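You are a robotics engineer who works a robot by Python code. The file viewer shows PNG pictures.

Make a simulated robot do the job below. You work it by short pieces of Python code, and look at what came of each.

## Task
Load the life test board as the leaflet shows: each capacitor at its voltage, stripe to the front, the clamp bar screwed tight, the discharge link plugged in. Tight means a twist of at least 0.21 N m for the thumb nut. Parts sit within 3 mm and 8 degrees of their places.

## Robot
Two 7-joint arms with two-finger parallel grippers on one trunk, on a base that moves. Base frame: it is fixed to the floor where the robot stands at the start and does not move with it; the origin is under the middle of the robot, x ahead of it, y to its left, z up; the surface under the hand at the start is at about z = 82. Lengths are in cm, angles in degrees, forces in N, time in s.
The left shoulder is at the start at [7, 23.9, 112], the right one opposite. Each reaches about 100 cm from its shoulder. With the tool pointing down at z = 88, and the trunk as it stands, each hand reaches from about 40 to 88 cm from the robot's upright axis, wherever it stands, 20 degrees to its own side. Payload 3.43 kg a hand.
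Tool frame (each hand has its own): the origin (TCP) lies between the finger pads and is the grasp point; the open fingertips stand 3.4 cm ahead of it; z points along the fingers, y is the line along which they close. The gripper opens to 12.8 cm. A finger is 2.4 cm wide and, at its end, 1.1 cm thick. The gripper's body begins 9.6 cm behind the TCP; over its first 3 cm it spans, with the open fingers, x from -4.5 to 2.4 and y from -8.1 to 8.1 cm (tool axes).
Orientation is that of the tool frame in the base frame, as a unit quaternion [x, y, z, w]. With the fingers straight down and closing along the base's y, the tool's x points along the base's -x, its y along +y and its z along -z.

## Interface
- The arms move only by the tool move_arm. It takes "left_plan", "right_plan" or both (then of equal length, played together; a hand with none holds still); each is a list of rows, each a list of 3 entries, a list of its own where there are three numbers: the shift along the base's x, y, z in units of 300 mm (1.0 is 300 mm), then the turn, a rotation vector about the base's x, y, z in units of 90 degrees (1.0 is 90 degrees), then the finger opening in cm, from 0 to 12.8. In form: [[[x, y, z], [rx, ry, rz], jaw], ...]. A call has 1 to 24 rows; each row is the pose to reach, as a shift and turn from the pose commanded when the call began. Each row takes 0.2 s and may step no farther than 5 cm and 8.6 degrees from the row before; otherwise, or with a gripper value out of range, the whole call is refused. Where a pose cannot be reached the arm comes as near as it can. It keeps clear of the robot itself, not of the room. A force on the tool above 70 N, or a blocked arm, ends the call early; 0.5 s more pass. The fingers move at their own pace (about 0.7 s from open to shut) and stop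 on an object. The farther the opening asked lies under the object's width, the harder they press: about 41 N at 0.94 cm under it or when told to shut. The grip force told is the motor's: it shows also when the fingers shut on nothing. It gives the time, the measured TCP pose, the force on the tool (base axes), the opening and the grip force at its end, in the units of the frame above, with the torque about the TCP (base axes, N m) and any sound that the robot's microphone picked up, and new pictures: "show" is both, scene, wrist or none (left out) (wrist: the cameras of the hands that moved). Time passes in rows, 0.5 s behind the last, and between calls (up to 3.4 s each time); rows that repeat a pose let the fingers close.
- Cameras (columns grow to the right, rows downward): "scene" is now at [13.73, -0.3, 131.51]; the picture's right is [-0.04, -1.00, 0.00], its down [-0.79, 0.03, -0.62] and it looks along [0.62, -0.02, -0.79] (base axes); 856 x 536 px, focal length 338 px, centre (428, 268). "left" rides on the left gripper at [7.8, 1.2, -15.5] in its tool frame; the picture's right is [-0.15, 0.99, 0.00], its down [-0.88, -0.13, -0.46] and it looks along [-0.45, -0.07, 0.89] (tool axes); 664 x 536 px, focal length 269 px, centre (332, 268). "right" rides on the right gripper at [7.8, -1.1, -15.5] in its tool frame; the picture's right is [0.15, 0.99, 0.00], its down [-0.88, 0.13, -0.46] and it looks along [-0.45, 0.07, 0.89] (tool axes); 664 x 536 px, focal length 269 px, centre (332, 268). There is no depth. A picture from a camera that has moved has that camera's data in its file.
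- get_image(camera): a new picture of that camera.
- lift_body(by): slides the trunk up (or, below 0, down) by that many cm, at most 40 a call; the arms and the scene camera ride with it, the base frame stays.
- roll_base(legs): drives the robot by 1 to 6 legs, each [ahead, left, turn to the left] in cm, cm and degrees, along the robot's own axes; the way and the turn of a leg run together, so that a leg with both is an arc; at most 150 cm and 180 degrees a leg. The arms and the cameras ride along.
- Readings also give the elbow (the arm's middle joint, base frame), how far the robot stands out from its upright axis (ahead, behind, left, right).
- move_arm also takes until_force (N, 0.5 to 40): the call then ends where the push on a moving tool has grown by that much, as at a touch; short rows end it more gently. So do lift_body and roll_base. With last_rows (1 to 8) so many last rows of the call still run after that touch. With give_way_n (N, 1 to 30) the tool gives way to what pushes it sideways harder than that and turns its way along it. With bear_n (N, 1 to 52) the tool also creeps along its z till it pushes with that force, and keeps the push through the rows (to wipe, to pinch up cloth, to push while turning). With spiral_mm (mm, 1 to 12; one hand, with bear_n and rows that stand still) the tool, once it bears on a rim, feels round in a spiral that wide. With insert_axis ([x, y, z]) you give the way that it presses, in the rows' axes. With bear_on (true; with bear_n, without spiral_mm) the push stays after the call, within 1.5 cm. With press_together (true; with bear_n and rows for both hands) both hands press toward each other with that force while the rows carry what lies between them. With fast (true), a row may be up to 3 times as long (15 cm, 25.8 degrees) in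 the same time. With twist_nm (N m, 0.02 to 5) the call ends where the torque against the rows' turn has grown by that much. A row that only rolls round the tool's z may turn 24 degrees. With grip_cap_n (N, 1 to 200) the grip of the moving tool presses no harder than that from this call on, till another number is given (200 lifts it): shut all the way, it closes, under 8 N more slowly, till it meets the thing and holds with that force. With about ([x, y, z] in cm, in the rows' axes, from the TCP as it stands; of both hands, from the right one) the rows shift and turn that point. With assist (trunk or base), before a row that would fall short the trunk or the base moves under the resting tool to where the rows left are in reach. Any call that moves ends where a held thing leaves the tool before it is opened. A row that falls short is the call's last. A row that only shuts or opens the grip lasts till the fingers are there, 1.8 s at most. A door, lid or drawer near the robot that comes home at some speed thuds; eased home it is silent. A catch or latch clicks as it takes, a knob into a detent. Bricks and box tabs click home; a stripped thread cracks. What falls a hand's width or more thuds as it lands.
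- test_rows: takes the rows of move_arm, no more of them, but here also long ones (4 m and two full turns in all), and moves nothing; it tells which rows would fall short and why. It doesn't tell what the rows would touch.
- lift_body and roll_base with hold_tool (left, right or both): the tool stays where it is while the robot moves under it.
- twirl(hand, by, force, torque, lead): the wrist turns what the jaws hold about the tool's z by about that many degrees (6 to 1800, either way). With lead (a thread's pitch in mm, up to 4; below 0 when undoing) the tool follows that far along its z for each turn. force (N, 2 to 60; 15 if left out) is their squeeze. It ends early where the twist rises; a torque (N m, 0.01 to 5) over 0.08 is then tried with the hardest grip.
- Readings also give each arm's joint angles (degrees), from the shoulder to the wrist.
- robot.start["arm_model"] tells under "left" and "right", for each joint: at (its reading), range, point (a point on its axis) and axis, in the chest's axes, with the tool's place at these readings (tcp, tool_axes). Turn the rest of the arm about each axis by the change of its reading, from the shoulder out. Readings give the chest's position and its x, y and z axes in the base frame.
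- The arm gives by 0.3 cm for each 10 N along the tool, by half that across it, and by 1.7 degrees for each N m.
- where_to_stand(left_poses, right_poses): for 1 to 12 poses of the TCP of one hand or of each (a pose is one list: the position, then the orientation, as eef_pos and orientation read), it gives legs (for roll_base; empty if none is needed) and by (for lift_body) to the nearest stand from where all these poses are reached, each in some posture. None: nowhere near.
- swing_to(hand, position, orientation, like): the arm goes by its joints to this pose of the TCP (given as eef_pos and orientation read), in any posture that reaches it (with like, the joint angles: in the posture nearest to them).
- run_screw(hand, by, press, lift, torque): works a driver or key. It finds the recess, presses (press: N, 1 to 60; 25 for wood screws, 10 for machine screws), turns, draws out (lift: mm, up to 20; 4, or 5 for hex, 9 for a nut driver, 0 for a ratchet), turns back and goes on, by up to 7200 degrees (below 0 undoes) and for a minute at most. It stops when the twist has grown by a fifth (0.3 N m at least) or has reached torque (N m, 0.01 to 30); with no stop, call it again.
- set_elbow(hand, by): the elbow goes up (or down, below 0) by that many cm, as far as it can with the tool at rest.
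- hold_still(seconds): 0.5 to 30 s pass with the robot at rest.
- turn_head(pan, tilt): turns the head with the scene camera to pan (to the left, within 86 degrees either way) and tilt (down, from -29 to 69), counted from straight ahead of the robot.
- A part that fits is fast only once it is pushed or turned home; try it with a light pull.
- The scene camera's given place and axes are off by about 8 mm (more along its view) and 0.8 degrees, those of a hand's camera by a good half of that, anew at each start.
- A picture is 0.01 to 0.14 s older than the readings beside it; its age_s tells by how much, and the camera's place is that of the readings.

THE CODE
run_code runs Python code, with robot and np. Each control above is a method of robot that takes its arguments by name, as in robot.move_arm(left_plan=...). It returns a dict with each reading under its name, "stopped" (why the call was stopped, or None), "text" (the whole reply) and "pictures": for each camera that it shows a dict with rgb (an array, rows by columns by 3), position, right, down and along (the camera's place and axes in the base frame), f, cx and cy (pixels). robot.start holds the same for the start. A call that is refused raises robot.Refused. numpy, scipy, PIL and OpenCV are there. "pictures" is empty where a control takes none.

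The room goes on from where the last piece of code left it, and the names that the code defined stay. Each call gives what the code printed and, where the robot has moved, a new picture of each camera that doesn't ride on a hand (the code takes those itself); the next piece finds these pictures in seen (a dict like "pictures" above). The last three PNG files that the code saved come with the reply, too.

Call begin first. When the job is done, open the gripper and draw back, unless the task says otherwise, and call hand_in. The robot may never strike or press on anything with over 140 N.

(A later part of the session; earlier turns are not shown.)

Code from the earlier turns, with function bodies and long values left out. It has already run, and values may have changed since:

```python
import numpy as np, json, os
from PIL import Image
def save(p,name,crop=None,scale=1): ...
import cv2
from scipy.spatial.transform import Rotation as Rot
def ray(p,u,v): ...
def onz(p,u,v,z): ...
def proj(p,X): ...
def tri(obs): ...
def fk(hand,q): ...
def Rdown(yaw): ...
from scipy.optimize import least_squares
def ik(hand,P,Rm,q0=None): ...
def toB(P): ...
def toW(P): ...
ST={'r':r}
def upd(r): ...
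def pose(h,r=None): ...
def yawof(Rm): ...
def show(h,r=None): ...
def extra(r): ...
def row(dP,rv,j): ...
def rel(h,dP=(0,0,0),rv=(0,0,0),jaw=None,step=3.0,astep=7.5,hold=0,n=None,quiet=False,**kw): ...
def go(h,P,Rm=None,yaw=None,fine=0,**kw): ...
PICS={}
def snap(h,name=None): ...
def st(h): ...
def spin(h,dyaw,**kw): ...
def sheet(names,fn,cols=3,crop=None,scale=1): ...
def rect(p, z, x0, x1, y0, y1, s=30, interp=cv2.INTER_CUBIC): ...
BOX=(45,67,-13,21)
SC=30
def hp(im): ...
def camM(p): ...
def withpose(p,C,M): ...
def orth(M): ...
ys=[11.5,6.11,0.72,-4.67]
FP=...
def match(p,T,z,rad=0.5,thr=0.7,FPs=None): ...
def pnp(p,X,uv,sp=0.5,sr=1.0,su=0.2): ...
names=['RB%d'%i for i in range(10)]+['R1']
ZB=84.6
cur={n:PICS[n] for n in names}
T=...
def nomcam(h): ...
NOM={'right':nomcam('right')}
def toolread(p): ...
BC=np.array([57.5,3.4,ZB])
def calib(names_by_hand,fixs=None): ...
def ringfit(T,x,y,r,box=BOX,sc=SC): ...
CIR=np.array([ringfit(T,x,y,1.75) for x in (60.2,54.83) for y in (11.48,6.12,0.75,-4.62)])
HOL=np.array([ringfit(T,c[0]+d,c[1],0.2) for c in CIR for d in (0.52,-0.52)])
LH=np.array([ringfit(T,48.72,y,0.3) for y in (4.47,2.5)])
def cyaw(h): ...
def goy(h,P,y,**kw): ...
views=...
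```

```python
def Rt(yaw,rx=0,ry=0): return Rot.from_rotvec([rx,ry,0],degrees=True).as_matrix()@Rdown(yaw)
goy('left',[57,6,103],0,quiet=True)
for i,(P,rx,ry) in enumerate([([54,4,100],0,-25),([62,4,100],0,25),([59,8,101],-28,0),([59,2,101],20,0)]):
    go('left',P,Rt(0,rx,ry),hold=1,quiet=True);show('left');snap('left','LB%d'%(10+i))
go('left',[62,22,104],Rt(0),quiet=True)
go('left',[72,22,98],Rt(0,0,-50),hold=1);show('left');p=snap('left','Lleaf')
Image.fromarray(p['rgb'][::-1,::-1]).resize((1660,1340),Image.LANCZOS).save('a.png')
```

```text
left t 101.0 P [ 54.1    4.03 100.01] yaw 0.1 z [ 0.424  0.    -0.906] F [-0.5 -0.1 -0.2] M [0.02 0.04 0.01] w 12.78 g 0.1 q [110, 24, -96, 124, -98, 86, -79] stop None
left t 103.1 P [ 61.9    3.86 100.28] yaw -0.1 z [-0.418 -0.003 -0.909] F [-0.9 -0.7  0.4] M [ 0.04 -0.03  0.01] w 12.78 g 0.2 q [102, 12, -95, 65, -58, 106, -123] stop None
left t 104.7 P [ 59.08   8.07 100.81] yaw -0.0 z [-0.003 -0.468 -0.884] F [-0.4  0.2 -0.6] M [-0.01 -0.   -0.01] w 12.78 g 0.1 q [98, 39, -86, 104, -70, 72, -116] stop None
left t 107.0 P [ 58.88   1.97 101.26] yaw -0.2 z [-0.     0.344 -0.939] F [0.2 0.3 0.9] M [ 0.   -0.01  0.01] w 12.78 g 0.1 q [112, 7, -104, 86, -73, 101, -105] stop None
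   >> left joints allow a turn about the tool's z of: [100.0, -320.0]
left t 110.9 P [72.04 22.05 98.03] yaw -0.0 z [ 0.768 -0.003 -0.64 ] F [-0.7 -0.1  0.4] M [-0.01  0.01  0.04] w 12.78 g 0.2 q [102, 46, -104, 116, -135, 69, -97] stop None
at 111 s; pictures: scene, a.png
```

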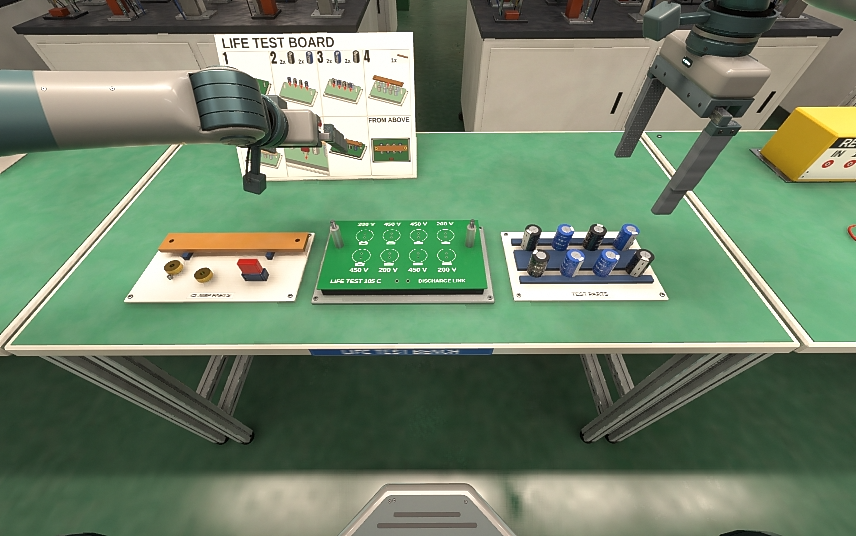

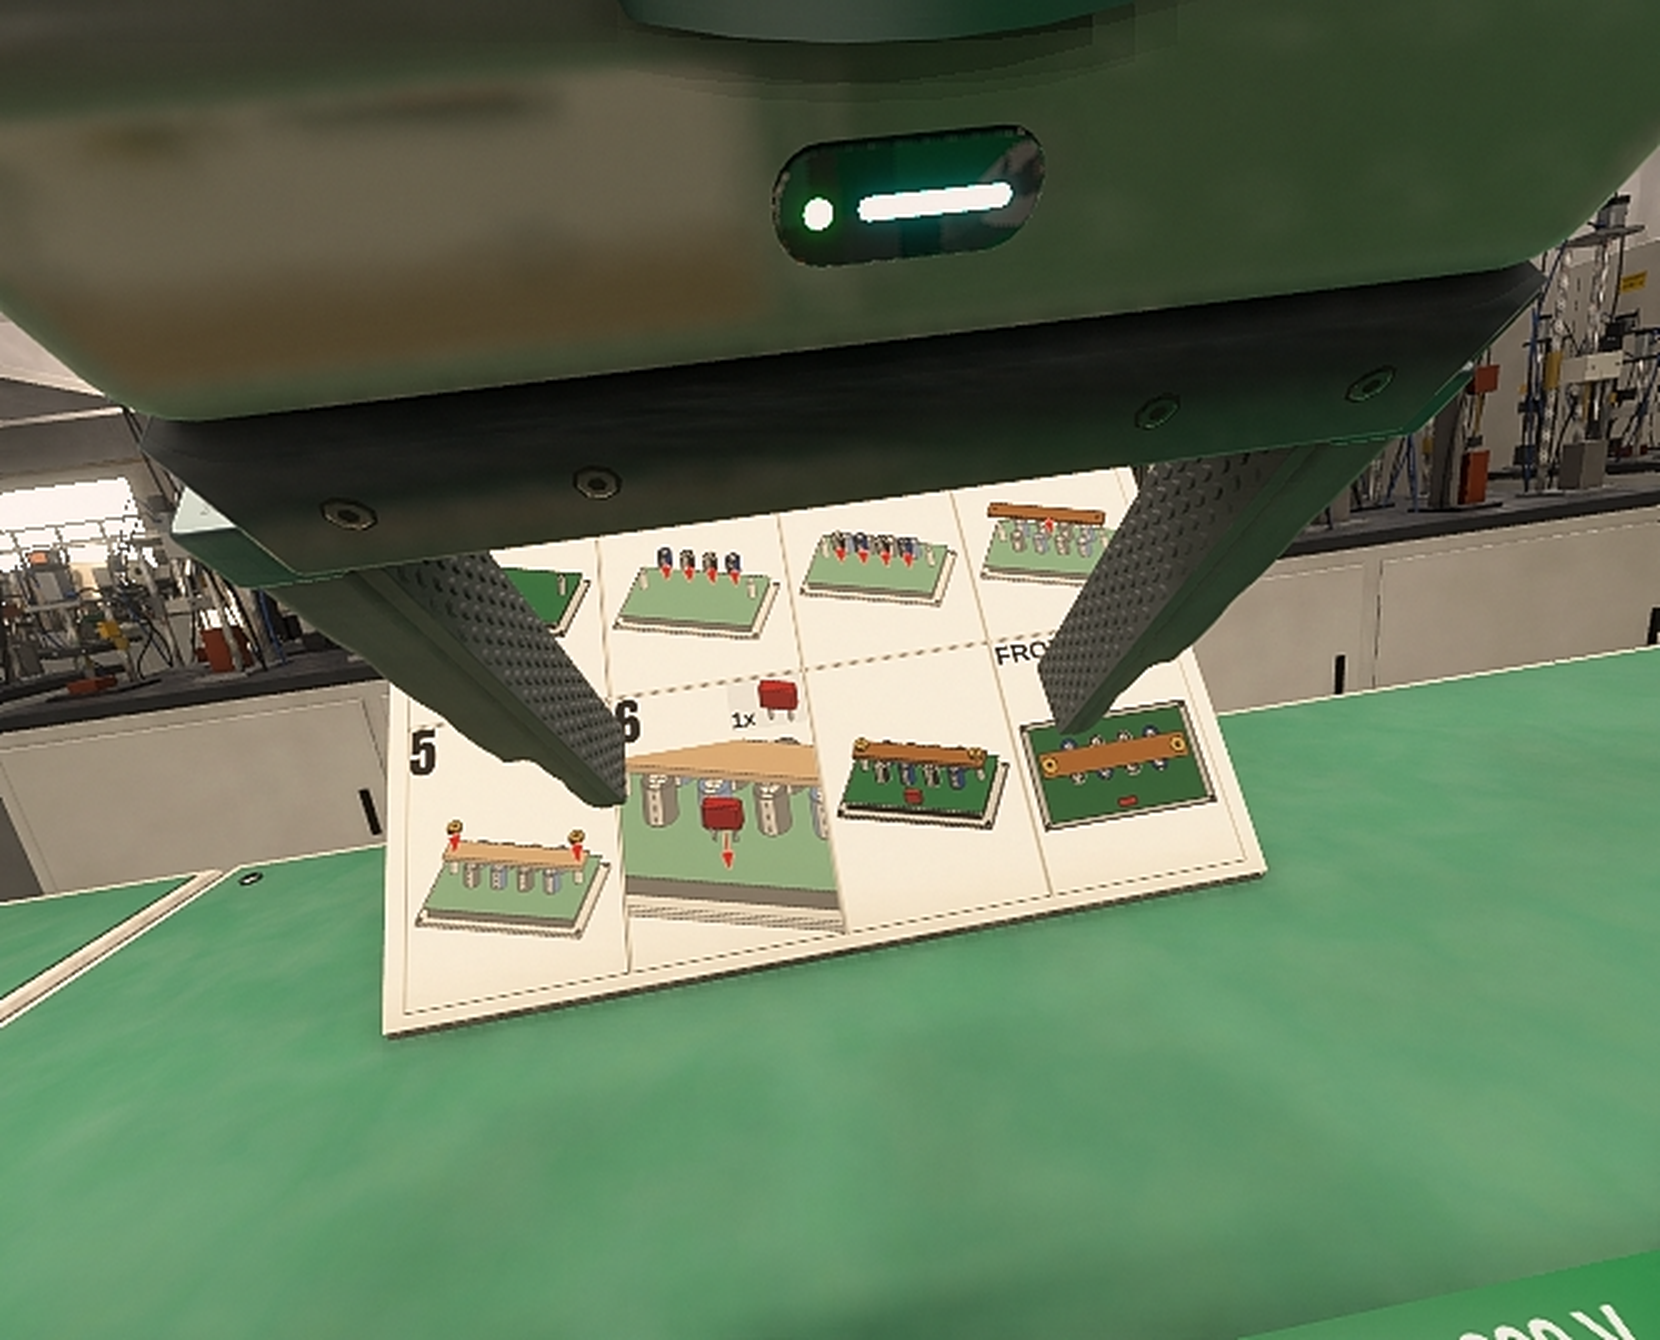

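```python
go('left',[60,30,104],Rt(0),quiet=True)
for i,(P,y) in enumerate([([60,38,95],0),([56,40,95],90),([56,33,95],90),([54,38,95],180),([56,41,95],270)]):
    goy('left',P,y,hold=1,quiet=True);show('left');snap('left','LC%d'%i)
goy('left',[56,40,104],90,quiet=True)
NOM['left']=nomcam('left');NOM['right']=nomcam('right')
lnames=['LB%d'%i for i in range(14)]
def loc(p,T,z,its=3,rad=0.8,pr=None,FPs=None):
    q=p
    for it in range(its):
        m=match(q,T,z,rad=rad if it==0 else 0.3,thr=0.6 if it==0 else 0.7,FPs=FPs)
        if len(m)<4: print('few',len(m));return None
        q,e=pnp(q,np.array([a[1] for a in m]),np.array([a[2] for a in m]))
    if pr: print(pr,len(m),round(e,2))
    return q
for n in lnames: cur[n]=loc(PICS[n],T,ZB,pr=n)
cams,tf,Rz,s_=calib({'right':names,'left':lnames})
cams,tf,Rz,s_=calib({'right':names,'left':lnames},fixs=5.2/5.367)
sheet(['LC%d'%i for i in range(5)],'a.png',crop=(0,0,664,380),cols=2,scale=1.5)
```

```text
left t 115.4 P [60.   37.99 94.96] yaw -0.0 z [-0.008  0.003 -1.   ] F [ 0.5 -0.4 -0.6] M [-0.02 -0.01 -0.01] w 12.78 g 0.1 q [108, 57, -106, 99, -80, 88, -139] stop None
left t 118.5 P [56.02 40.06 95.11] yaw 90.4 z [-0.007 -0.002 -1.   ] F [0.2 0.5 0.1] M [-0.04 -0.    0.01] w 12.78 g 0.0 q [114, 62, -111, 106, -79, 87, -48] stop None
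left t 119.7 P [56.   32.84 95.02] yaw 90.0 z [ 0.003 -0.002 -1.   ] F [-0.4 -0.1  0.2] M [0.01 0.01 0.  ] w 12.78 g 0.1 q [112, 56, -110, 110, -79, 85, -38] stop None
left t 122.5 P [54.07 37.92 95.38] yaw 179.8 z [ 0.004 -0.003 -1.   ] F [-0.3 -0.1  0.3] M [ 0.02 -0.   -0.01] w 12.78 g 0.0 q [118, 62, -116, 111, -78, 84, 46] stop None
left t 125.4 P [56.01 41.05 94.88] yaw -90.0 z [-0.002  0.001 -1.   ] F [-0.2  0.9  0.4] M [0.   0.03 0.02] w 12.78 g 0.1 q [122, 61, -123, 105, -77, 82, 130] stop None
LB0 35 0.04
LB1 37 0.05
LB2 36 0.05
LB3 36 0.04
LB4 35 0.04
LB5 33 0.05
LB6 32 0.05
LB7 33 0.04
LB8 32 0.04
LB9 37 0.05
LB10 40 0.05
LB11 34 0.02
few 1
LB13 33 0.04
Traceback (most recent call last):
  File "code14", line 17, in <module>
    cams,tf,Rz,s_=calib({'right':names,'left':lnames})
                  ~~~~~^^^^^^^^^^^^^^^^^^^^^^^^^^^^^^^
  File "code11", line 25, in calib
    s=least_squares(f,np.zeros(5+6*len(hands)));f(s.x,True)
  File "code11", line 18, in f
    P,Rm=toolread(PICS[n]);Rt=Rz@camM(cur[n])@M.T;Pt=tf(cur[n]['position'])-Rt@c
                                 ~~~~^^^^^^^^
  File "code10", line 6, in camM
    def camM(p): return np.stack([p['right'],p['down'],p['along']],1)
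                                  ~^^^^^^^^^
TypeError: 'NoneType' object is not subscriptable
at 130 s; pictures: scene
```

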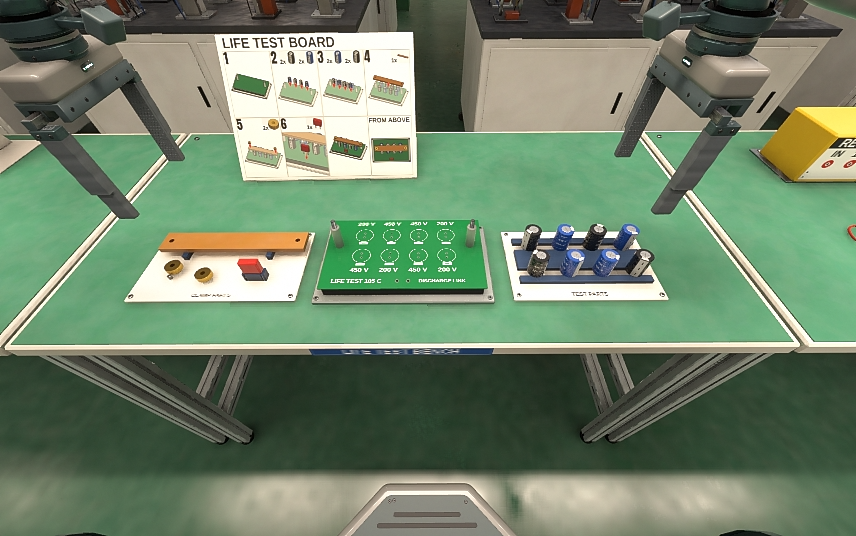

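```python
cur['LB12']=loc(PICS['LB12'],T,ZB,rad=1.2,pr='LB12')
if cur['LB12'] is None: lnames.remove('LB12')
cams,tf,Rz,s_=calib({'right':names,'left':lnames})
cams,tf,Rz,s_=calib({'right':names,'left':lnames},fixs=5.2/5.367)
sheet(['LC%d'%i for i in range(5)],'a.png',crop=(0,0,664,380),cols=2,scale=1.5)
```

```text
LB12 35 0.05
RB0 [-0.03 -0.03  0.   -0.03  0.01 -0.06]
RB1 [-0.01  0.   -0.04  0.02  0.04  0.01]
RB2 [ 0.04 -0.07  0.06  0.1  -0.   -0.05]
RB3 [ 0.07 -0.01  0.01  0.1   0.05  0.02]
RB4 [ 0.06 -0.06  0.02  0.04  0.05  0.01]
RB5 [ 0.07 -0.   -0.01  0.12  0.12 -0.04]
RB6 [ 0.04 -0.01 -0.03  0.08  0.09  0.03]
RB7 [ 0.11  0.06 -0.11 -0.06  0.04  0.08]
RB8 [ 0.03  0.02  0.11  0.14  0.01 -0.04]
RB9 [ 0.08  0.   -0.06  0.02  0.02  0.03]
R1 [ 0.09 -0.06  0.04  0.08 -0.05  0.02]
LB0 [-0.05  0.05  0.06  0.07 -0.   -0.01]
LB1 [ 0.02 -0.01 -0.04  0.05  0.08 -0.02]
LB2 [-0.07 -0.04  0.03  0.09  0.06 -0.01]
LB3 [-0.05  0.03 -0.05  0.09 -0.02  0.01]
LB4 [-0.03 -0.01 -0.01  0.07 -0.02  0.01]
LB5 [-0.02  0.06 -0.01  0.07 -0.02  0.03]
LB6 [-0.03  0.03  0.01  0.11  0.01 -0.01]
LB7 [-0.09 -0.02 -0.03  0.11  0.02 -0.03]
LB8 [-0.02  0.02  0.01  0.02 -0.01 -0.02]
LB9 [-0.08  0.01  0.11  0.17 -0.04  0.09]
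LB10 [-0.06  0.06  0.06  0.1  -0.08  0.04]
LB11 [-0.02  0.06 -0.04 -0.04  0.24 -0.09]
LB12 [ 0.01 -0.05 -0.02  0.12 -0.01  0.02]
LB13 [-0.07 -0.03 -0.09 -0.02  0.01 -0.  ]
[ 0.033 -0.109  1.084  0.028 -3.415 -0.199  0.023 -0.054 -0.135 -0.152 -0.044 -0.42   0.219 -0.191 -0.624  0.271  0.559]
[0.017 0.017 0.096 0.149 0.364 0.034 0.032 0.121 0.045 0.045 0.155 0.032 0.029 0.12  0.04  0.04  0.15 ]
RB0 [-0.02 -0.02 -0.   -0.03  0.01 -0.06]
RB1 [-0.01 -0.   -0.05  0.02  0.04  0.01]
RB2 [ 0.04 -0.06  0.05  0.1  -0.   -0.05]
RB3 [ 0.07 -0.01 -0.    0.1   0.05  0.02]
RB4 [ 0.05 -0.06  0.02  0.04  0.05  0.01]
RB5 [ 0.07 -0.   -0.02  0.12  0.12 -0.04]
RB6 [ 0.04 -0.   -0.04  0.08  0.09  0.03]
RB7 [ 0.11  0.06 -0.09 -0.06  0.04  0.08]
RB8 [ 0.03  0.02  0.13  0.14  0.01 -0.04]
RB9 [ 0.09  0.   -0.04  0.02  0.02  0.03]
R1 [ 0.09 -0.06  0.05  0.08 -0.05  0.02]
LB0 [-0.04  0.05  0.08  0.07 -0.   -0.01]
LB1 [ 0.02 -0.01 -0.05  0.05  0.08 -0.02]
LB2 [-0.07 -0.04  0.02  0.09  0.06 -0.01]
LB3 [-0.05  0.02 -0.06  0.09 -0.02  0.01]
LB4 [-0.03 -0.02 -0.02  0.07 -0.02  0.01]
LB5 [-0.02  0.06 -0.02  0.07 -0.02  0.03]
LB6 [-0.04  0.03  0.    0.11  0.01 -0.01]
LB7 [-0.09 -0.01 -0.04  0.11  0.02 -0.03]
LB8 [-0.02  0.02  0.03  0.02 -0.01 -0.02]
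LB9 [-0.08  0.    0.13  0.17 -0.04  0.09]
LB10 [-0.07  0.06  0.06  0.1  -0.08  0.04]
LB11 [-0.02  0.06 -0.03 -0.04  0.24 -0.09]
LB12 [ 0.01 -0.05 -0.01  0.12 -0.01  0.02]
LB13 [-0.06 -0.03 -0.09 -0.02  0.01 -0.  ]
[ 0.036 -0.111  1.056  0.028 -0.    -0.182  0.019 -0.119 -0.135 -0.152 -0.044 -0.403  0.224 -0.258 -0.624  0.271  0.558]
[0.017 0.017 0.09  0.149 3.    0.027 0.031 0.093 0.045 0.045 0.155 0.025 0.028 0.09  0.04  0.04  0.15 ]
at 130 s; pictures: a.png
```

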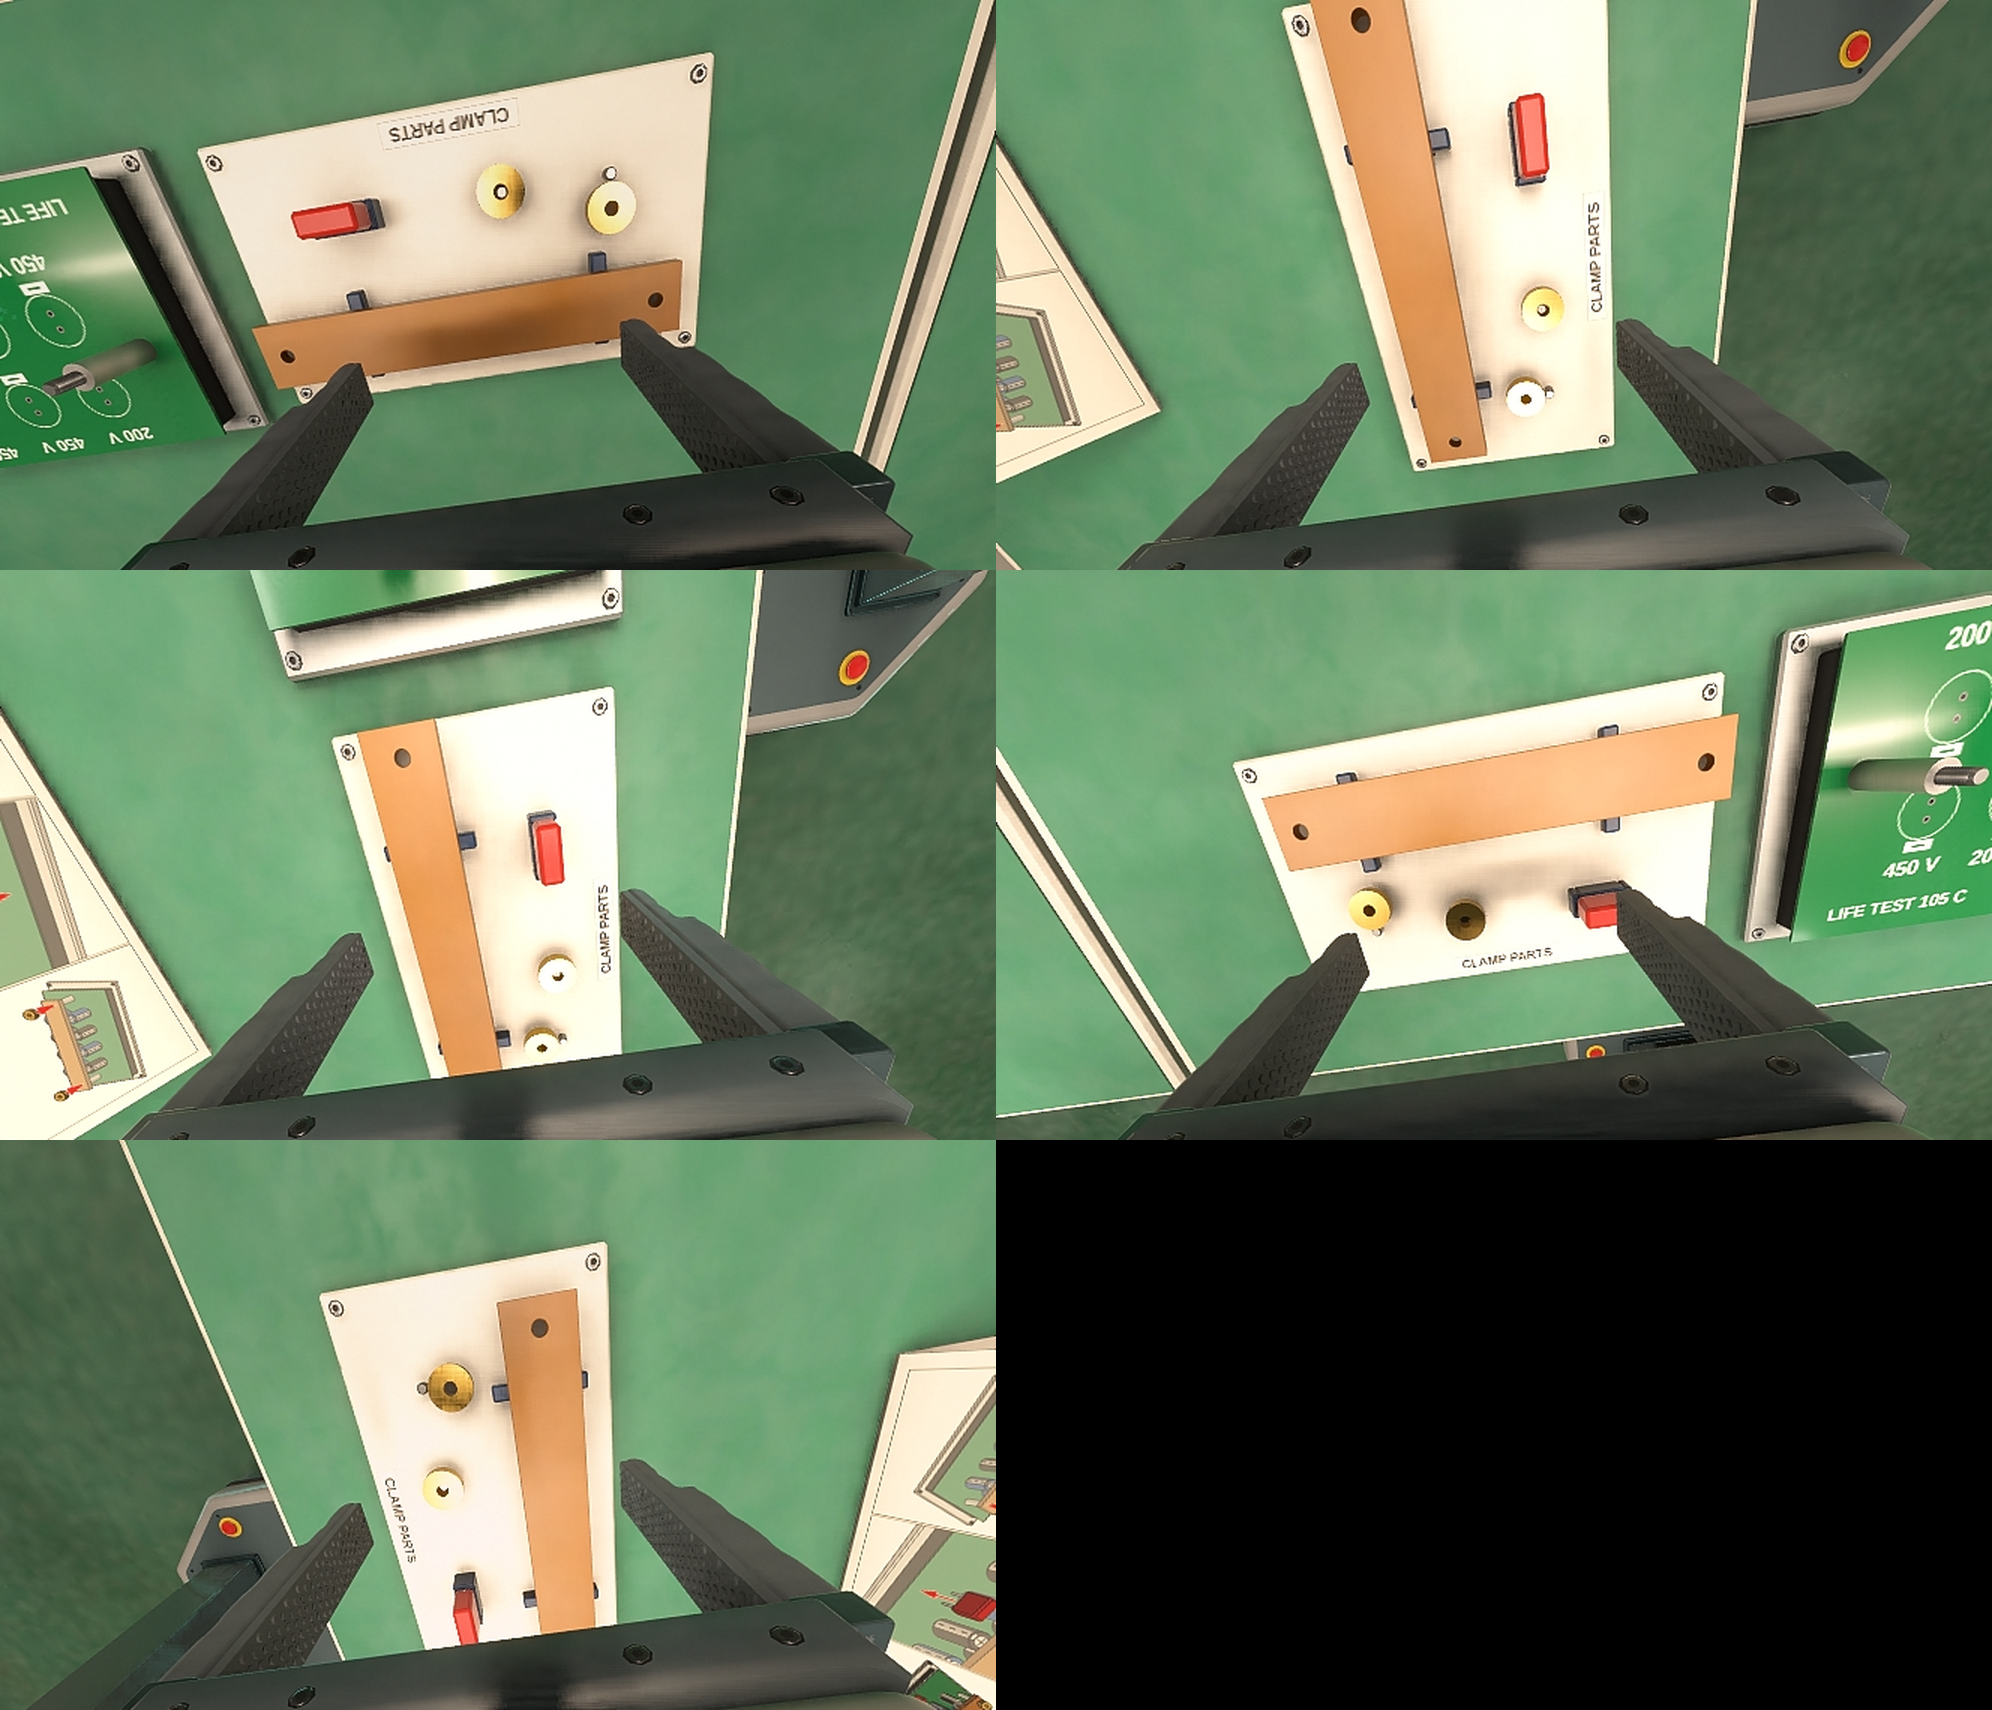

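```python
allb=names+lnames
cen=tf(np.r_[CIR[:,:2].mean(0),ZB]);BY=-0.22;ZB2=85.65
def Rz_(a): return Rot.from_euler('z',a,degrees=True).as_matrix()
def bpt(dx,dy,dz=0): return np.array([cen[0],cen[1],ZB2])+Rz_(BY)@[dx,dy,dz]
GRID=np.array([bpt(dx,dy) for dx in (2.6,-2.6) for dy in (7.8,2.6,-2.6,-7.8)]);print(cen,GRID)
# free bundle adjustment for the flat features, then a similarity to the ideal grid
MM={n:match(cur[n],T,ZB,rad=0.3,thr=0.75) for n in allb}
X0={}
for n in allb:
    for k,X,uv,c in MM[n]: X0[k]=X
Hm=np.eye(3)
def applyH(v,X):
    d=np.asarray(X)[:,:2]-BC[:2];w=1+d@v[2:4]*1e-3
    return np.c_[(d@np.array([[1+v[0]*1e-2,v[1]*1e-2],[v[1]*1e-2,1-v[0]*1e-2]]))/w[:,None]+BC[:2],np.full(len(d),ZB)]
def fH(v):
    res=[]
    for n in allb:
        X=applyH(v,np.array([a[1] for a in MM[n]]));uv=np.array([a[2] for a in MM[n]]);p=cur[n]
        K=np.array([[p['f'],0,p['cx']],[0,p['f'],p['cy']],[0,0,1]]);Rm=camM(p).T
        ok,rv,tv=cv2.solvePnP(X,uv,K,None,cv2.Rodrigues(Rm)[0],(-Rm@p['position']).reshape(3,1),True)
        res.append((cv2.projectPoints(X,rv,tv,K,None)[0][:,0]-uv).ravel())
    return np.concatenate(res)
sH=least_squares(fH,np.zeros(4),diff_step=None,x_scale=1,jac='3-point',loss='soft_l1',f_scale=0.1);print(sH.x,np.std(fH(np.zeros(4))),np.std(sH.fun))
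Cc=applyH(sH.x,np.c_[CIR[:,:2],np.zeros(8)])
A,_=cv2.estimateAffinePartial2D(Cc[:,:2],GRID[:,:2],method=cv2.LMEDS);print((Cc[:,:2]@A[:,:2].T+A[:,2]-GRID[:,:2]).round(3).tolist())
def old2new(X): Y=applyH(sH.x,X)[:,:2]@A[:,:2].T+A[:,2];return np.c_[Y,np.full(len(Y),ZB2)]
for n in allb:
    q0=withpose(cur[n],tf(cur[n]['position']),Rz@camM(cur[n]))
    cur[n],e=pnp(q0,old2new(np.array([a[1] for a in MM[n]])),np.array([a[2] for a in MM[n]]),sp=5,sr=10)
FP=[(*old2new(np.array([[x,y,0]]))[0,:2],hx,hy) for x,y,hx,hy in FP]
LINK=old2new(np.c_[LH[:,:2],np.zeros(2)]);print('link',LINK,LINK.mean(0)-bpt(0,0))
ZB=ZB2;BC=bpt(0,0)
T=np.median([hp(rect(cur[n],ZB,*BOX,SC)) for n in allb],0).astype(np.float32)
cams,tf2,Rz2,s_=calib({'right':names,'left':lnames},fixs=1.0)
print(cams)
```

```text
[57.559  3.338 85.656] [[60.189 11.128 85.65 ]
 [60.169  5.928 85.65 ]
 [60.149  0.728 85.65 ]
 [60.129 -4.472 85.65 ]
 [54.989 11.148 85.65 ]
 [54.969  5.948 85.65 ]
 [54.949  0.748 85.65 ]
 [54.929 -4.452 85.65 ]]
[-0.011 -0.008 -0.023  0.005] 0.0428797550227362 0.04234419545984435
Traceback (most recent call last):
  File "code16", line 26, in <module>
    A,_=cv2.estimateAffinePartial2D(Cc[:,:2],GRID[:,:2],method=cv2.LMEDS);print((Cc[:,:2]@A[:,:2].T+A[:,2]-GRID[:,:2]).round(3).tolist())
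        ~~~~~~~~~~~~~~~~~~~~~~~~~~~^^^^^^^^^^^^^^^^^^^^^^^^^^^^^^^^^^^^^^
cv2.error: OpenCV(4.12.0) /io/opencv/modules/calib3d/src/ptsetreg.cpp:1108: error: (-215:Assertion failed) count >= 0 && to.checkVector(2) == count in function 'estimateAffinePartial2D'
at 130 s; pictures: none, as the robot has not moved
```

```python
a_=(Cc[:,0]+1j*Cc[:,1]);b_=GRID[:,0]+1j*GRID[:,1];k_=np.vdot(a_-a_.mean(),b_-b_.mean())/np.vdot(a_-a_.mean(),a_-a_.mean());t_=b_.mean()-k_*a_.mean()
A=np.array([[k_.real,-k_.imag,t_.real],[k_.imag,k_.real,t_.imag]]);print((Cc[:,:2]@A[:,:2].T+A[:,2]-GRID[:,:2]).round(3).tolist())
def old2new(X): Y=applyH(sH.x,X)[:,:2]@A[:,:2].T+A[:,2];return np.c_[Y,np.full(len(Y),ZB2)]
for n in allb:
    q0=withpose(cur[n],tf(cur[n]['position']),Rz@camM(cur[n]))
    cur[n],e=pnp(q0,old2new(np.array([a[1] for a in MM[n]])),np.array([a[2] for a in MM[n]]),sp=5,sr=10)
FP=[(*old2new(np.array([[x,y,0]]))[0,:2],hx,hy) for x,y,hx,hy in FP]
LINK=old2new(np.c_[LH[:,:2],np.zeros(2)]);print('link',LINK,LINK.mean(0)-bpt(0,0))
ZB=ZB2;BC=bpt(0,0)
T=np.median([hp(rect(cur[n],ZB,*BOX,SC)) for n in allb],0).astype(np.float32)
cams,tf2,Rz2,s_=calib({'right':names,'left':lnames},fixs=1.0)
print(cams)
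def cal(p):
    P,Rm=toolread(p);c,M=cams[p['cam']];q=withpose(p,P+Rm@c,Rm@M);q['Pt'],q['Rt']=P,Rm;return q
def toolof(q):
    c,M=cams[q['cam']];Rm=camM(q)@M.T;return q['position']-Rm@c,Rm
def toolcam(p):
    return withpose(p,*cams[p['cam']])
C1,C3,C4,C5=[cal(PICS['RC%d'%i]) for i in (1,3,4,5)]
print(tri([(C1,(1461-996)/1.5,185/1.5),(C3,(1421-996)/1.5,(899-570)/1.5),(C5,(1547-996)/1.5,(1482-1140)/1.5)]))
print(tri([(C1,(1311-996)/1.5,67/1.5),(C3,(1367-996)/1.5,(983-570)/1.5),(C5,(1640-996)/1.5,(1326-1140)/1.5)]))
```

```text
[[0.002, 0.0], [0.0, -0.006], [0.001, -0.0], [-0.002, 0.001], [-0.005, 0.006], [0.004, -0.0], [-0.004, -0.005], [0.005, 0.004]]
link [[49.048  4.32  85.65 ]
 [49.048  2.416 85.65 ]] [-8.511  0.03   0.   ]
RB0 [-0.02 -0.02 -0.   -0.04 -0.04 -0.07]
RB1 [-0.   -0.01 -0.05  0.02 -0.    0.  ]
RB2 [ 0.04 -0.06  0.04  0.06 -0.04 -0.05]
RB3 [ 0.07 -0.01 -0.    0.07  0.    0.02]
RB4 [ 0.05 -0.06  0.02  0.03 -0.02  0.01]
RB5 [ 0.06 -0.   -0.02  0.12  0.04 -0.04]
RB6 [ 0.04 -0.01 -0.03  0.1   0.01  0.03]
RB7 [ 0.08  0.06 -0.09 -0.05 -0.07  0.08]
RB8 [ 0.01  0.03  0.13  0.1  -0.08 -0.04]
RB9 [ 0.07  0.   -0.04 -0.   -0.04  0.03]
R1 [ 0.09 -0.05  0.05  0.04 -0.06  0.01]
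LB0 [-0.04  0.05  0.08  0.06 -0.01 -0.01]
LB1 [ 0.02 -0.   -0.04  0.04  0.06 -0.02]
LB2 [-0.07 -0.04  0.02  0.07  0.03 -0.01]
LB3 [-0.04  0.02 -0.06  0.1  -0.02  0.01]
LB4 [-0.02 -0.02 -0.02  0.07 -0.03  0.01]
LB5 [-0.01  0.05 -0.03  0.08 -0.04  0.02]
LB6 [-0.03  0.03  0.    0.09 -0.05 -0.01]
LB7 [-0.09 -0.01 -0.03  0.1  -0.03 -0.03]
LB8 [-0.03  0.01  0.03  0.02 -0.07 -0.02]
LB9 [-0.07 -0.01  0.13  0.19 -0.05  0.09]
LB10 [-0.06  0.07  0.06  0.09 -0.07  0.04]
LB11 [-0.02  0.05 -0.02 -0.04  0.18 -0.09]
LB12 [ 0.01 -0.04 -0.02  0.1  -0.03  0.02]
LB13 [-0.06 -0.04 -0.09 -0.    0.01 -0.  ]
[ 0.011 -0.002  0.003 -0.013 -0.    -0.183  0.016 -0.111 -0.143 -0.154 -0.037 -0.406  0.225 -0.247 -0.617  0.268  0.562]
[0.017 0.017 0.09  0.149 3.    0.027 0.031 0.093 0.045 0.045 0.155 0.025 0.028 0.09  0.04  0.04  0.15 ]
{'right': (array([  7.543,  -1.141, -15.707]), array([[ 0.147, -0.88 , -0.453],
       [ 0.989,  0.129,  0.069],
       [-0.002, -0.458,  0.889]])), 'left': (array([  7.335,   1.323, -15.752]), array([[-0.156, -0.881, -0.446],
       [ 0.988, -0.144, -0.061],
       [-0.01 , -0.45 ,  0.893]]))}
(array([ 52.439, -32.607,  88.006]), [array([-0.1,  0.4]), array([-0.5, -0.1]), array([-0.2, -0.1])])
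(array([ 47.644, -42.253,  82.793]), [array([-0. ,  0.1]), array([-0., -0.]), array([ 0.1, -0. ])])
at 130 s; pictures: none, as the robot has not moved
```

```python
RC=[cal(PICS['RC%d'%i]) for i in range(6)]
TB=(49,63,-43,-15)
sheet([dict(rgb=rect(p,88.0,*TB,32)) for p in RC],'a.png',cols=2)
S=PICS['S1'];save(S,'b.png',(505,212,670,295),9)
save(PICS['RB0'],'c.png',(0,40,170,220),6)
```

```text
at 130 s; pictures: a.png, b.png, c.png
```

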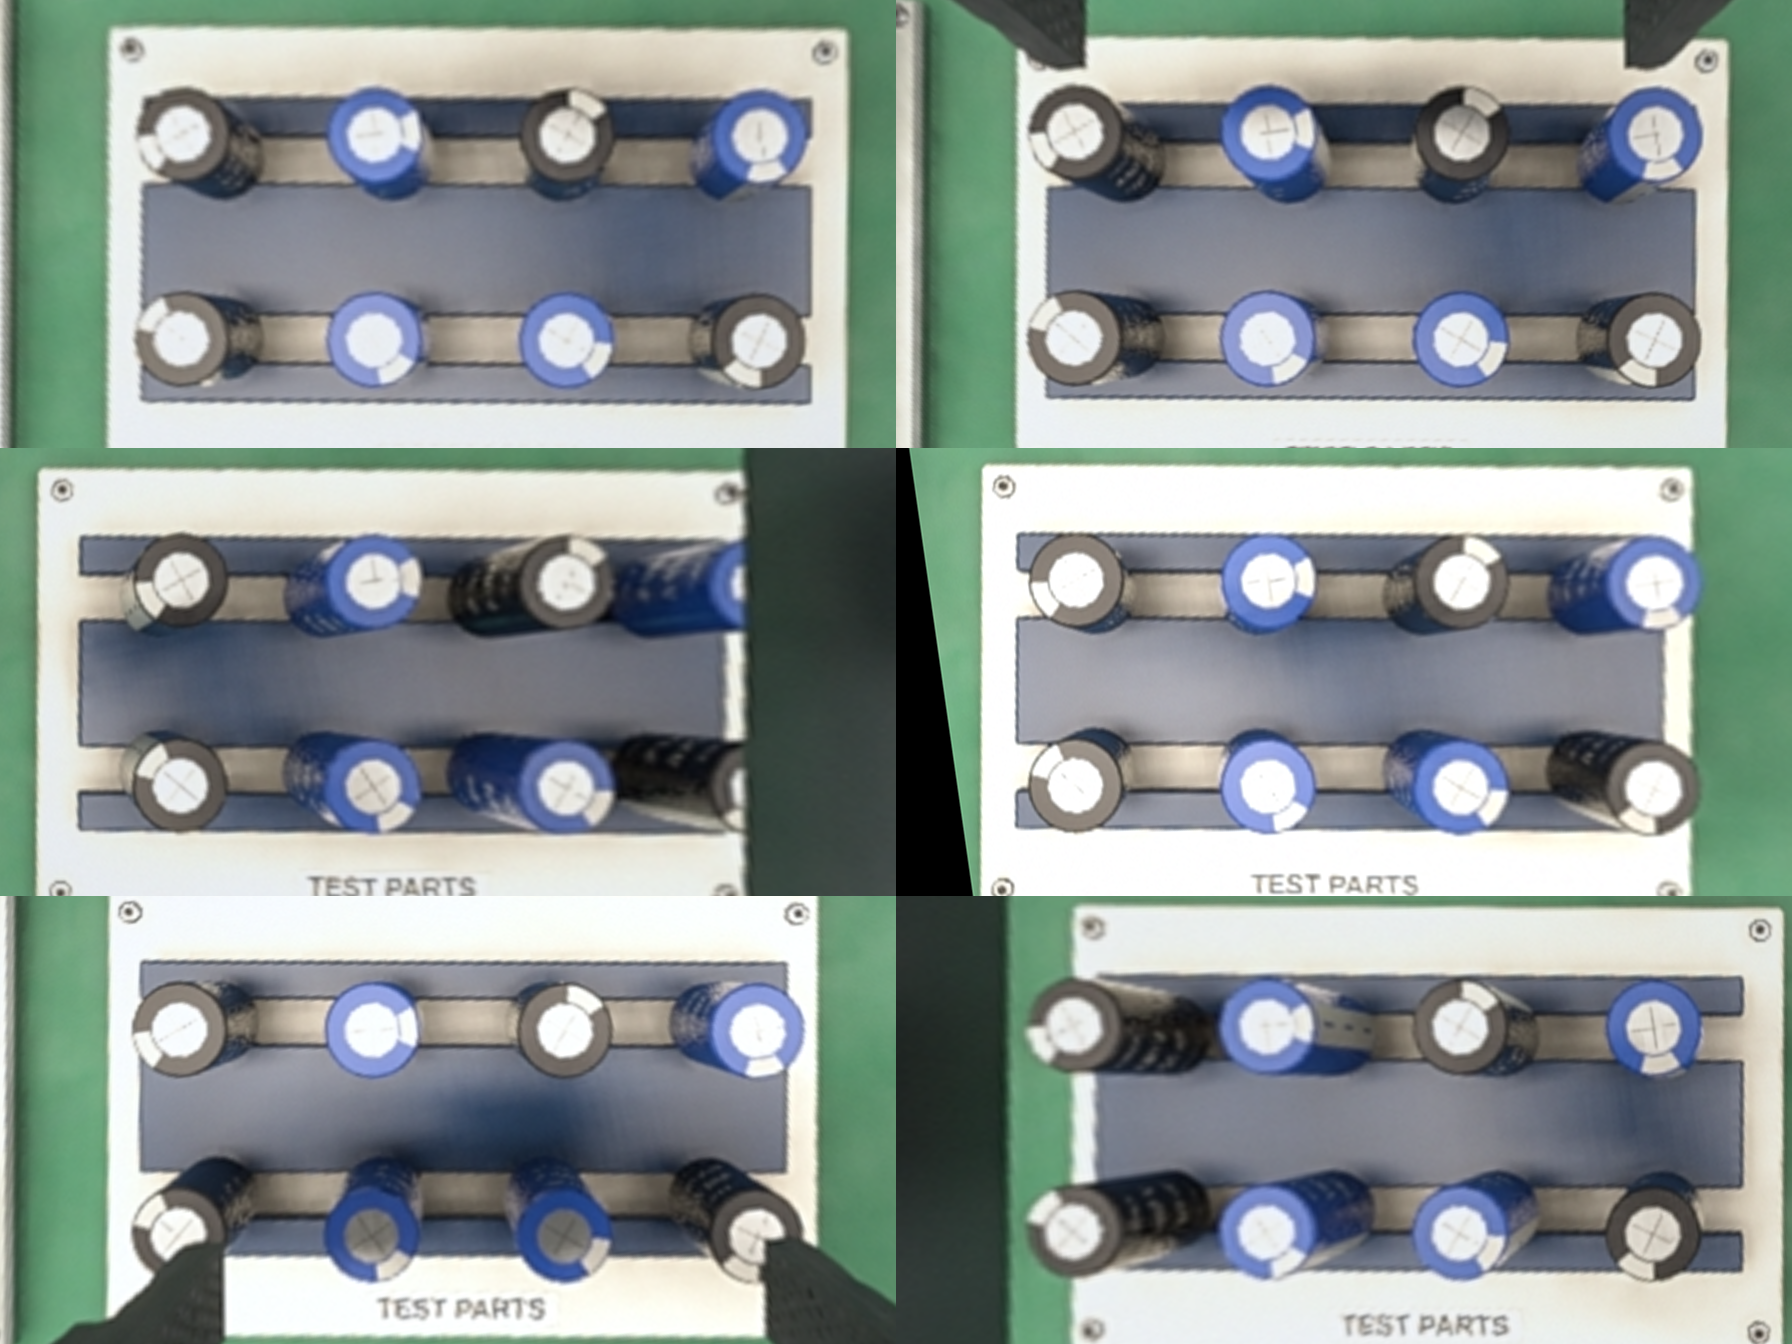

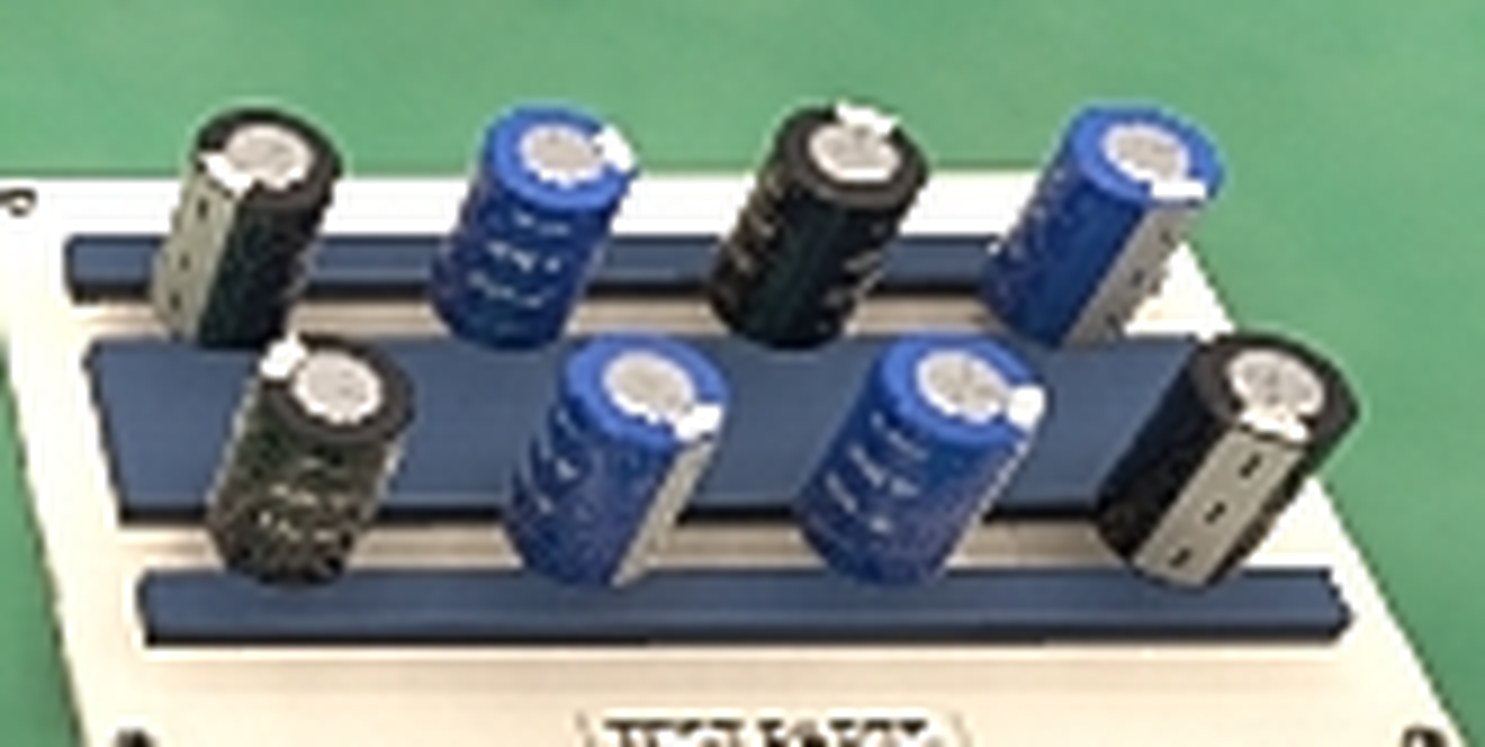

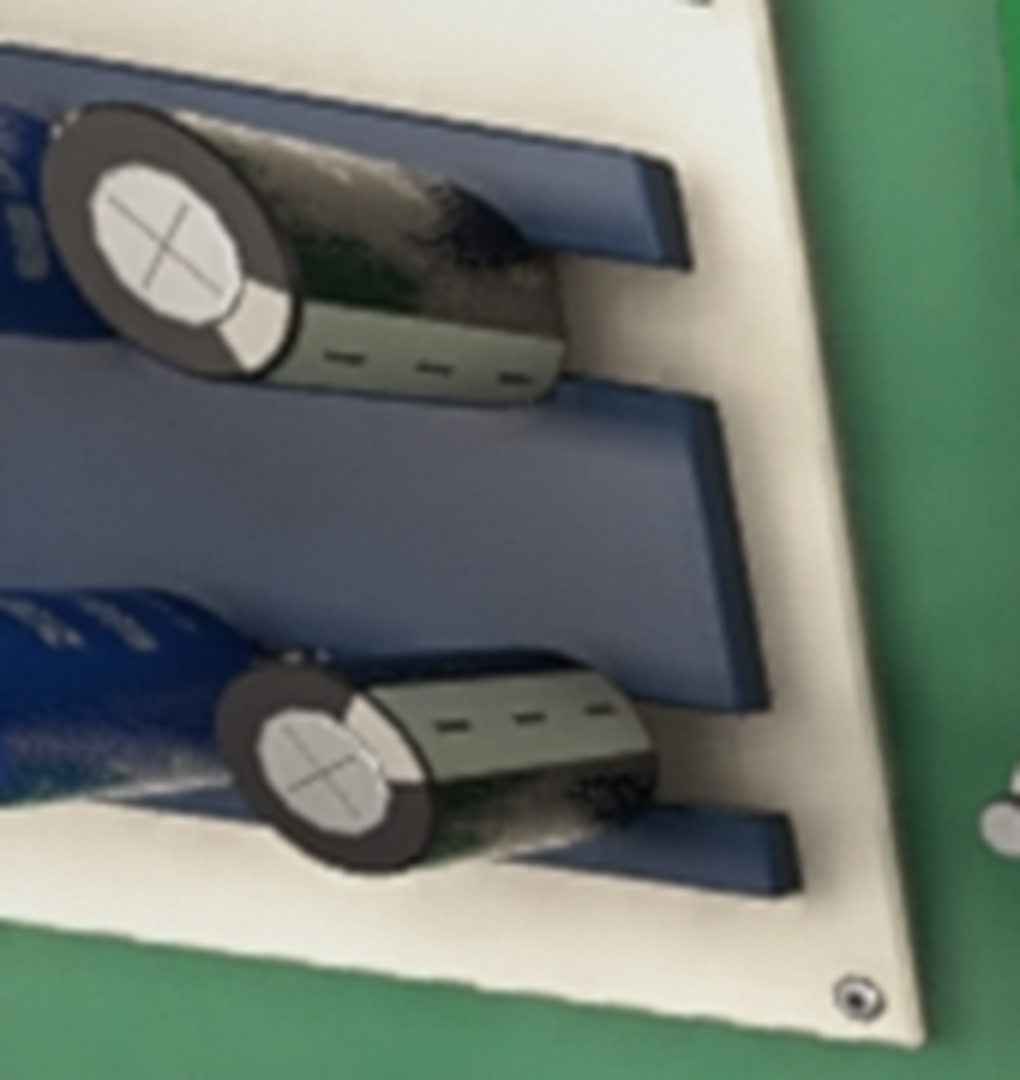

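```python
from scipy.ndimage import map_coordinates
def samp(p,X,ch=None,order=1):
    uv=proj(p,X);im=p['rgb'].astype(np.float32)
    g=im[...,:2].mean(-1) if ch is None else im[...,ch]
    return map_coordinates(g,[uv[...,1],uv[...,0]],order=order,mode='nearest')
def circfit(pts,w=None):
    c=pts.mean(0);s=least_squares(lambda v:np.hypot(*(pts-v[:2]).T)-v[2],[*c,np.hypot(*(pts-c).T).mean()],loss='cauchy',f_scale=0.015)
    return s.x,np.median(np.abs(s.fun))
def edgecirc(p,c,z,r0,dr,sign,ch=None,skip=None,its=3,minq=0.25):
    c=np.array(c[:2],float);a=np.radians(np.arange(0,360,4.))
    if skip is not None: a=a[np.abs((np.degrees(a)-skip[0]+180)%360-180)>skip[1]]
    for it in range(its):
        rr=r0+np.linspace(-dr,dr,61)
        X=np.stack([c[0]+np.cos(a)[:,None]*rr,c[1]+np.sin(a)[:,None]*rr,np.full((len(a),61),z)],-1)
        g=samp(p,X,ch,order=3);d=np.gradient(g,axis=1)*sign if sign else np.abs(np.gradient(g,axis=1))
        i=d[:,1:-1].argmax(1)+1;q=d[np.arange(len(a)),i];ok=q>minq*np.percentile(q,75)
        pts=np.c_[c[0]+np.cos(a)*rr[i],c[1]+np.sin(a)*rr[i]][ok]
        v,e=circfit(pts);c=v[:2];r0=v[2];dr=max(dr*0.6,0.12)
    return v,e
def stripe(p,c,z,s0=None):
    a=np.arange(0,360,0.5);rr=np.linspace(1.0,1.28,6)
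    X=np.stack([c[0]+np.cos(np.radians(a))[:,None]*rr,c[1]+np.sin(np.radians(a))[:,None]*rr,np.full((len(a),6),z)],-1)
    g=samp(p,X,0,order=3).mean(1);gs=np.convolve(np.r_[g[-40:],g,g[:40]],np.ones(81)/81,'valid')
    if s0 is not None: gs=np.where(np.abs((a-s0+180)%360-180)<25,gs,0)
    i=gs.argmax();g=np.roll(g,360-i);hi=np.median(g[335:385])
    lo1=np.median(g[280:297]);lo2=np.median(g[423:440])
    e1=360-np.clip((g[297:360]-lo1)/(hi-lo1),0,1).sum()-0.5;e2=360+np.clip((g[360:424]-lo2)/(hi-lo2),0,1).sum()-0.5
    return (a[i]+((e1+e2)/2-360)*0.5)%360,(e2-e1)*0.5
CAP={}
s0s=dict(B0=118,B1=277,B2=326,B3=188,F0=50,F1=216,F2=242,F3=157)
for n,s0 in s0s.items():
    c=[58.8 if n[0]=='B' else 52.4,-20.62-6*int(n[1])];res=[]
    for i,p in enumerate(RC):
        if (i==2 and n[1]=='3') or (i==4 and n[0]=='F'): continue
        v,e=edgecirc(p,c,88.0,0.85,0.3,-1,skip=(s0,32));s,w=stripe(p,v,88.0,s0);res.append([*v,e,s,w])
    res=np.array(res);CAP[n]=np.median(res,0);print(n,CAP[n],res.std(0))
def unwrap(p,c,s,ztop=88.0,hgt=4.5,sc=45,span=80):
    a=np.radians(s+np.linspace(-span,span,int(np.radians(2*span)*1.5*sc)));z=ztop-np.arange(int(hgt*sc))/sc
    X=np.stack([c[0]+1.5*np.cos(a)[None]+0*z[:,None],c[1]+1.5*np.sin(a)[None]+0*z[:,None],z[:,None]+0*a[None]],-1)
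    uv=proj(p,X).astype(np.float32);return cv2.remap(p['rgb'],uv[...,0],uv[...,1],cv2.INTER_CUBIC)
tiles=[]
for n,v in CAP.items():
    cand=[]
    for k,p in PICS.items():
        if p['cam']=='scene': continue
        q=cal(p)
        for sg in (90,-90):
            a=np.radians(v[4]+sg);nrm=np.array([np.cos(a),np.sin(a),0]);X=np.array([v[0],v[1],86])+1.5*nrm
            uv=proj(q,X);d=q['position']-X
            if not(10<uv[0]<654 and 10<uv[1]<300) or d@nrm<0: continue
            cand.append((np.linalg.norm(proj(q,X+[0,0,1])-uv)*np.linalg.norm(proj(q,X+[-nrm[1],nrm[0],0])-uv)*(d@nrm/np.linalg.norm(d)),k,sg))
    cand.sort(reverse=True)
    for sc_,k,sg in (cand+cand+cand)[:4]: tiles.append(dict(rgb=unwrap(cal(PICS[k]),v,v[4]+sg)))
sheet(tiles,'a.png',cols=8)
```

```text
B0 [ 58.884 -20.605   0.852   0.008 119.051  53.368] [0.045 0.049 0.006 0.001 0.462 0.703]
B1 [ 58.856 -26.633   0.846   0.008 274.971  52.77 ] [0.042 0.039 0.004 0.001 0.388 0.435]
B2 [ 58.82  -32.673   0.853   0.008 329.74   53.601] [0.044 0.031 0.002 0.    0.211 0.589]
B3 [ 58.788 -38.705   0.845   0.008 189.957  53.715] [0.046 0.031 0.005 0.002 0.213 0.585]
F0 [ 52.455 -20.593   0.849   0.008  50.064  52.938] [0.031 0.047 0.005 0.001 0.292 0.715]
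F1 [ 52.423 -26.615   0.844   0.009 214.573  52.426] [0.035 0.04  0.006 0.002 0.206 0.834]
F2 [ 52.404 -32.642   0.84    0.008 239.596  52.457] [0.034 0.033 0.003 0.    0.227 0.425]
F3 [ 52.371 -38.678   0.846   0.008 155.176  53.563] [0.036 0.029 0.009 0.001 0.305 0.478]
at 130 s; pictures: a.png
```

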